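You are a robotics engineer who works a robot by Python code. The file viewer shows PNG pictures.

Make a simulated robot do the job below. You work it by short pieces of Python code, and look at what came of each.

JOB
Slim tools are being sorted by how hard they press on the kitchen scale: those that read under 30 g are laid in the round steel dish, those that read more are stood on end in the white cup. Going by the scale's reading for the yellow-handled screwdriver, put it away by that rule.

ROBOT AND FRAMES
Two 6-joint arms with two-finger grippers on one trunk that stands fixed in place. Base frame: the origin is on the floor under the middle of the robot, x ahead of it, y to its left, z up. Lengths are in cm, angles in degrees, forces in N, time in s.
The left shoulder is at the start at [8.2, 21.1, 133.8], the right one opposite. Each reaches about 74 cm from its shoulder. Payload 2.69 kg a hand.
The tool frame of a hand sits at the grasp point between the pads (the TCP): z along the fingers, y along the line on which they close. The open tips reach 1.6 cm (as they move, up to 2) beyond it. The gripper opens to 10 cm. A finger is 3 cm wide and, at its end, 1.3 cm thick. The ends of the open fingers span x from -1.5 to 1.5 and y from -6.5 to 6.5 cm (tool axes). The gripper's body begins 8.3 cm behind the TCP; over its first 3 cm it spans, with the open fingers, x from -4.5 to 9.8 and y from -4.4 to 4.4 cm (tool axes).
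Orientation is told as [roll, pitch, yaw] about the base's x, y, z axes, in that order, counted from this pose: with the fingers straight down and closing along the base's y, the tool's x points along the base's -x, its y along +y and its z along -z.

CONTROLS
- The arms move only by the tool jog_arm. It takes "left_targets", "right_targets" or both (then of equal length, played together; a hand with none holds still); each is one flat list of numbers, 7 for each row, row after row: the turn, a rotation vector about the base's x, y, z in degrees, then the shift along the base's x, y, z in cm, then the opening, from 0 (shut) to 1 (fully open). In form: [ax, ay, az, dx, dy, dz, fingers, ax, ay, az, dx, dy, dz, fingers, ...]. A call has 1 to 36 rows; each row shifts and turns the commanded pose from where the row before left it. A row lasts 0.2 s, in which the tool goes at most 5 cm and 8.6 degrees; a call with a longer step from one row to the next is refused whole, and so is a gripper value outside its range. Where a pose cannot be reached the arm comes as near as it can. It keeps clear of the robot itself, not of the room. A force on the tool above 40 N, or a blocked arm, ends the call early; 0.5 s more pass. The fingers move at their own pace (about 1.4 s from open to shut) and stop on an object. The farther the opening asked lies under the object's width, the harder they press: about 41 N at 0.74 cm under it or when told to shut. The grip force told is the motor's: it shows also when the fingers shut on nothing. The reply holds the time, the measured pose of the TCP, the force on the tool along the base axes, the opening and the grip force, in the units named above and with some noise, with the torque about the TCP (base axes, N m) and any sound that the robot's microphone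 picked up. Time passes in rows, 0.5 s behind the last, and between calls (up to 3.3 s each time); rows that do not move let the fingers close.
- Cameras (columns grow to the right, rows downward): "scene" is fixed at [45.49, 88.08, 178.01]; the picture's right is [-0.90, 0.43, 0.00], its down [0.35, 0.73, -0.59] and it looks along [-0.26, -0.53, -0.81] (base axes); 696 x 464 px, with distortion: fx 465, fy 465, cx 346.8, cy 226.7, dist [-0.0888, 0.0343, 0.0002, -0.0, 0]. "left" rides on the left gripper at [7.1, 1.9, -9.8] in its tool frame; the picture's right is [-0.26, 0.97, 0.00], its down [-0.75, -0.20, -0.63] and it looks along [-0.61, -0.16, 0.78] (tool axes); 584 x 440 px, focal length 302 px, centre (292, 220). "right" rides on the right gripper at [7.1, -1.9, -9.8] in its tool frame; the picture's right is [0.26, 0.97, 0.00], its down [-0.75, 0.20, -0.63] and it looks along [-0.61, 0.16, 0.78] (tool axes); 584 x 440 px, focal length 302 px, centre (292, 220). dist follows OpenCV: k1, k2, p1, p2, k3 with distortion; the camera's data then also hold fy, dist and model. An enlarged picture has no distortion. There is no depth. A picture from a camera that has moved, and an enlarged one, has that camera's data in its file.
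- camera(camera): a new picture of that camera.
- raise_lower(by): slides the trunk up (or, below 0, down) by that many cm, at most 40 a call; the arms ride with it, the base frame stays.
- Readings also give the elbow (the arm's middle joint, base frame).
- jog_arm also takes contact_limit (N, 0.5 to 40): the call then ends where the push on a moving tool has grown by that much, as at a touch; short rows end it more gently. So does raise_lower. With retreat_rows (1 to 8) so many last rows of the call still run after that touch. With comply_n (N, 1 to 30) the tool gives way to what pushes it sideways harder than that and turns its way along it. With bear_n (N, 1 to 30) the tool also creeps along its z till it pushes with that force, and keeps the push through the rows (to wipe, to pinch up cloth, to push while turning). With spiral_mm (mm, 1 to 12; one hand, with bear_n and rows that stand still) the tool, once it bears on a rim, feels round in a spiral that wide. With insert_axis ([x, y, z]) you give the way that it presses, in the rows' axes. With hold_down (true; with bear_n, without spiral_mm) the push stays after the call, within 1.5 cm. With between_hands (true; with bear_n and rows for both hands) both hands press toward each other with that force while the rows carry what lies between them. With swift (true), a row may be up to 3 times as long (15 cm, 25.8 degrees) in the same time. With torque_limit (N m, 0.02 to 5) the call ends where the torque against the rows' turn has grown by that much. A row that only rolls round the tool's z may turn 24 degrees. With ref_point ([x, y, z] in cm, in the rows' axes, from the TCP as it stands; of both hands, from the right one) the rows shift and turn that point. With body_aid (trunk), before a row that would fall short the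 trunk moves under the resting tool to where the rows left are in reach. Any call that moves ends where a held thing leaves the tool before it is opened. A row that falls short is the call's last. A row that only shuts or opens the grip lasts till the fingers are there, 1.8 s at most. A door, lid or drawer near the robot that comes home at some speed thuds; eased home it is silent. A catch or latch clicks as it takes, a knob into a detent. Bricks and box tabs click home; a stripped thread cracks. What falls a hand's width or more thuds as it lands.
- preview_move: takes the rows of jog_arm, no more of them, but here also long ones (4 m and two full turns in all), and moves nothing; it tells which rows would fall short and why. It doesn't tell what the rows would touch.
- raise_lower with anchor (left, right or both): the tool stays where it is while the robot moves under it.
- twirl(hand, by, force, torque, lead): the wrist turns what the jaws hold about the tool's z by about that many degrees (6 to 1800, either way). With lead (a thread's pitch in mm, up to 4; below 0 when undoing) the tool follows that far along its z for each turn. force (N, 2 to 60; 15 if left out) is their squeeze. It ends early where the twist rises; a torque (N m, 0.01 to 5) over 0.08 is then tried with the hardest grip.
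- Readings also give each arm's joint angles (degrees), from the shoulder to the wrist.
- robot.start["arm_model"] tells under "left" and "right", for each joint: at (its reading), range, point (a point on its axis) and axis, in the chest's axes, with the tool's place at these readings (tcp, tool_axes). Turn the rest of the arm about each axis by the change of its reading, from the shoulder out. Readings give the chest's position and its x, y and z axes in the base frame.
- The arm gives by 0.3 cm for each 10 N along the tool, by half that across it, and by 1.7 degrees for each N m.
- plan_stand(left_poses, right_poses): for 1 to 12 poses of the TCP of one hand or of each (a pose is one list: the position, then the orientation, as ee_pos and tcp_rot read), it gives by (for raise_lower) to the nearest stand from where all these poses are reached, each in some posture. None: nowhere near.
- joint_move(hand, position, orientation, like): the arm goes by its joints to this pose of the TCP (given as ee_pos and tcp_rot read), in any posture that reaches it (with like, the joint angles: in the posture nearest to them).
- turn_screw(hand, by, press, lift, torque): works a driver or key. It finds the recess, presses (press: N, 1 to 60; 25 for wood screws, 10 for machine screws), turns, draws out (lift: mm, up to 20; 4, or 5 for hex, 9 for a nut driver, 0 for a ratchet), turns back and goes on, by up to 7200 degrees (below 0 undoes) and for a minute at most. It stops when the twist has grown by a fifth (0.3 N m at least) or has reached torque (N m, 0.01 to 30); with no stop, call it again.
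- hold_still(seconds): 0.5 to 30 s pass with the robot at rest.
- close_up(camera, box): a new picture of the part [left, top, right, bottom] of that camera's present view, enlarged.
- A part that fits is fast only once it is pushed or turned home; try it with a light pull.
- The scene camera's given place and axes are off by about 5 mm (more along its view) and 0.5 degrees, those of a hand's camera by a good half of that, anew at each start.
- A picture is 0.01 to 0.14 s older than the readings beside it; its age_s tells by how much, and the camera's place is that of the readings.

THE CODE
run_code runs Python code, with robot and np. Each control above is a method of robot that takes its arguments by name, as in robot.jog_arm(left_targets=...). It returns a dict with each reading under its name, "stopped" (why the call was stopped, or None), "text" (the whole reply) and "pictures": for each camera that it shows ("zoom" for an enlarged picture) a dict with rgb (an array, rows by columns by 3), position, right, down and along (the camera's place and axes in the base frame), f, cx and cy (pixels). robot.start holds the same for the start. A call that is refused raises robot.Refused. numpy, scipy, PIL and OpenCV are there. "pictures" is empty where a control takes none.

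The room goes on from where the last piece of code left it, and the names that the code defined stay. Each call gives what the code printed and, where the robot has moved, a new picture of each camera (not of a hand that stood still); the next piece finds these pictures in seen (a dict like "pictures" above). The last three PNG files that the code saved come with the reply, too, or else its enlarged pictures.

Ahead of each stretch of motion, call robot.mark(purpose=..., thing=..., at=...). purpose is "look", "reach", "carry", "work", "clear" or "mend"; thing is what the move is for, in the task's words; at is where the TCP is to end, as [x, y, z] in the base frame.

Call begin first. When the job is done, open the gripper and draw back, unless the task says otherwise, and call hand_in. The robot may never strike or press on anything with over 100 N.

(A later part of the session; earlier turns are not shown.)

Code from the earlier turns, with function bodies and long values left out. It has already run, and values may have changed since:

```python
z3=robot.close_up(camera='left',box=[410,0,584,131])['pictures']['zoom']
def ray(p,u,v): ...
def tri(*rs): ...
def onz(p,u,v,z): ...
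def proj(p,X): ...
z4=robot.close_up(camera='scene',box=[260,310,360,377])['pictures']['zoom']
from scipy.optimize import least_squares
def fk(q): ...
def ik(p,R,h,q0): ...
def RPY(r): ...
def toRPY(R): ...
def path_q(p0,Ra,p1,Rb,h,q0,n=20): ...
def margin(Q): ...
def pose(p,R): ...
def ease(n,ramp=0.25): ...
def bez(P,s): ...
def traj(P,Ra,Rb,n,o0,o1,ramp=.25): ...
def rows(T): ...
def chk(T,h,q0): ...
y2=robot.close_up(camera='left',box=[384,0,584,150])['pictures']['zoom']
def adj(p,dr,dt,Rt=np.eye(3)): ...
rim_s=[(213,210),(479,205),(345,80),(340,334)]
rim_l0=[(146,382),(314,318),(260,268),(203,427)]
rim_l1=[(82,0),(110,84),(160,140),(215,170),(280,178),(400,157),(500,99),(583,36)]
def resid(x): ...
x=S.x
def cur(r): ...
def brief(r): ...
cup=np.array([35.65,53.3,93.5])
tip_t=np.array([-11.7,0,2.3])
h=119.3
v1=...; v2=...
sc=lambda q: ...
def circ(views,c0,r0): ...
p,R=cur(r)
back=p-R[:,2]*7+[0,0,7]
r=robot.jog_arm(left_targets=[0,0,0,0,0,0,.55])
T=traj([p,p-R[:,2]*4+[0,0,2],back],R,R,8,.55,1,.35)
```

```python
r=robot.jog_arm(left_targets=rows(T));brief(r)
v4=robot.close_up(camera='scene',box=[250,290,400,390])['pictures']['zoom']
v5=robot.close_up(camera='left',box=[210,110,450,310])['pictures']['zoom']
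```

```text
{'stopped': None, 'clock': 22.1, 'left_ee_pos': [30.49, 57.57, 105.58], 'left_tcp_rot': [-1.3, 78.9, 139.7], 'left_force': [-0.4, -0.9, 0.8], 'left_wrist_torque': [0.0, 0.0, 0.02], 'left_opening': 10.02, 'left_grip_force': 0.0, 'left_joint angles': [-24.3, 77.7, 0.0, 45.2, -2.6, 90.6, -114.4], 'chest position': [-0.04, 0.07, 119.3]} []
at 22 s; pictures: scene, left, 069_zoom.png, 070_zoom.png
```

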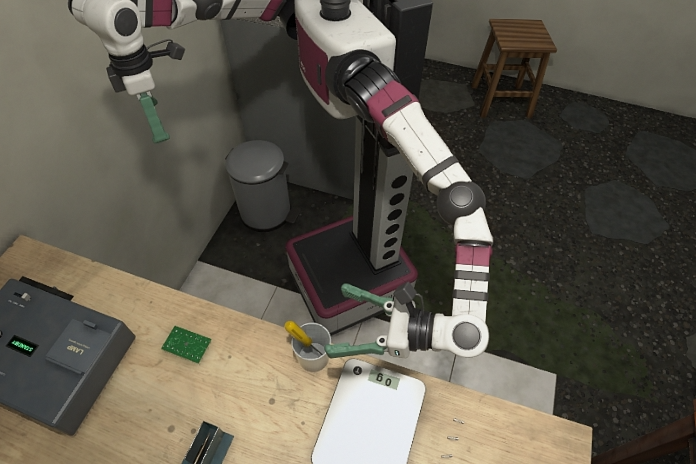

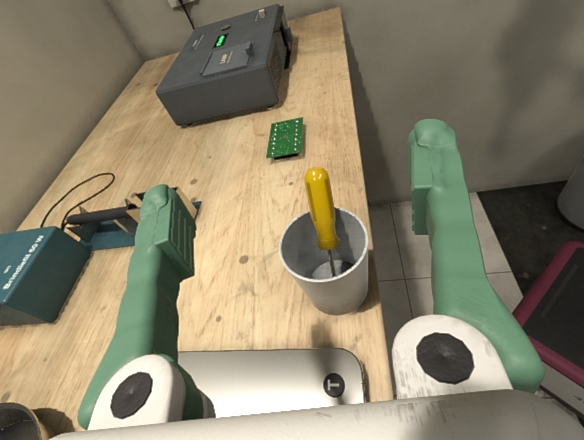

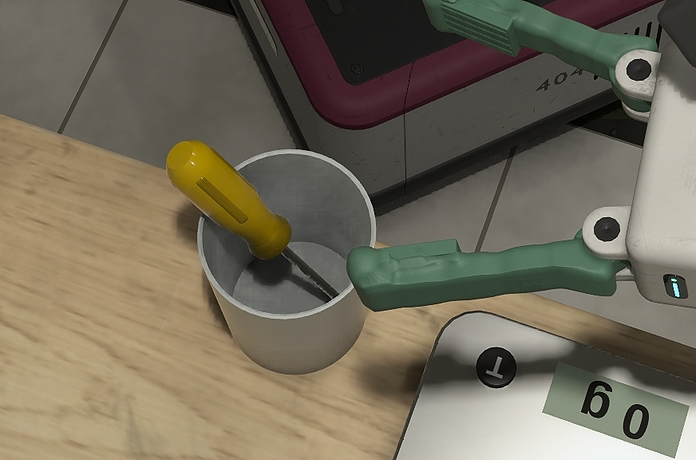

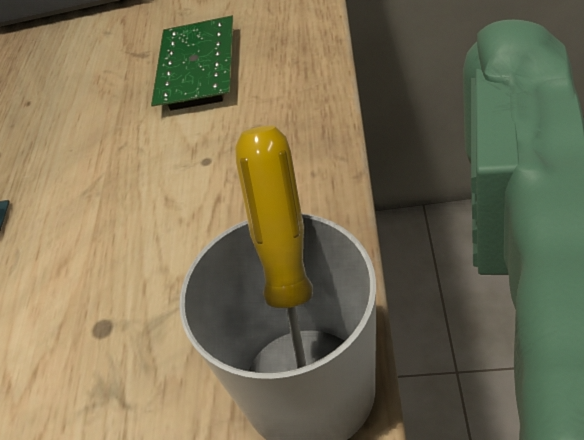

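Request:
hand_in()

```text
Handed in.
```

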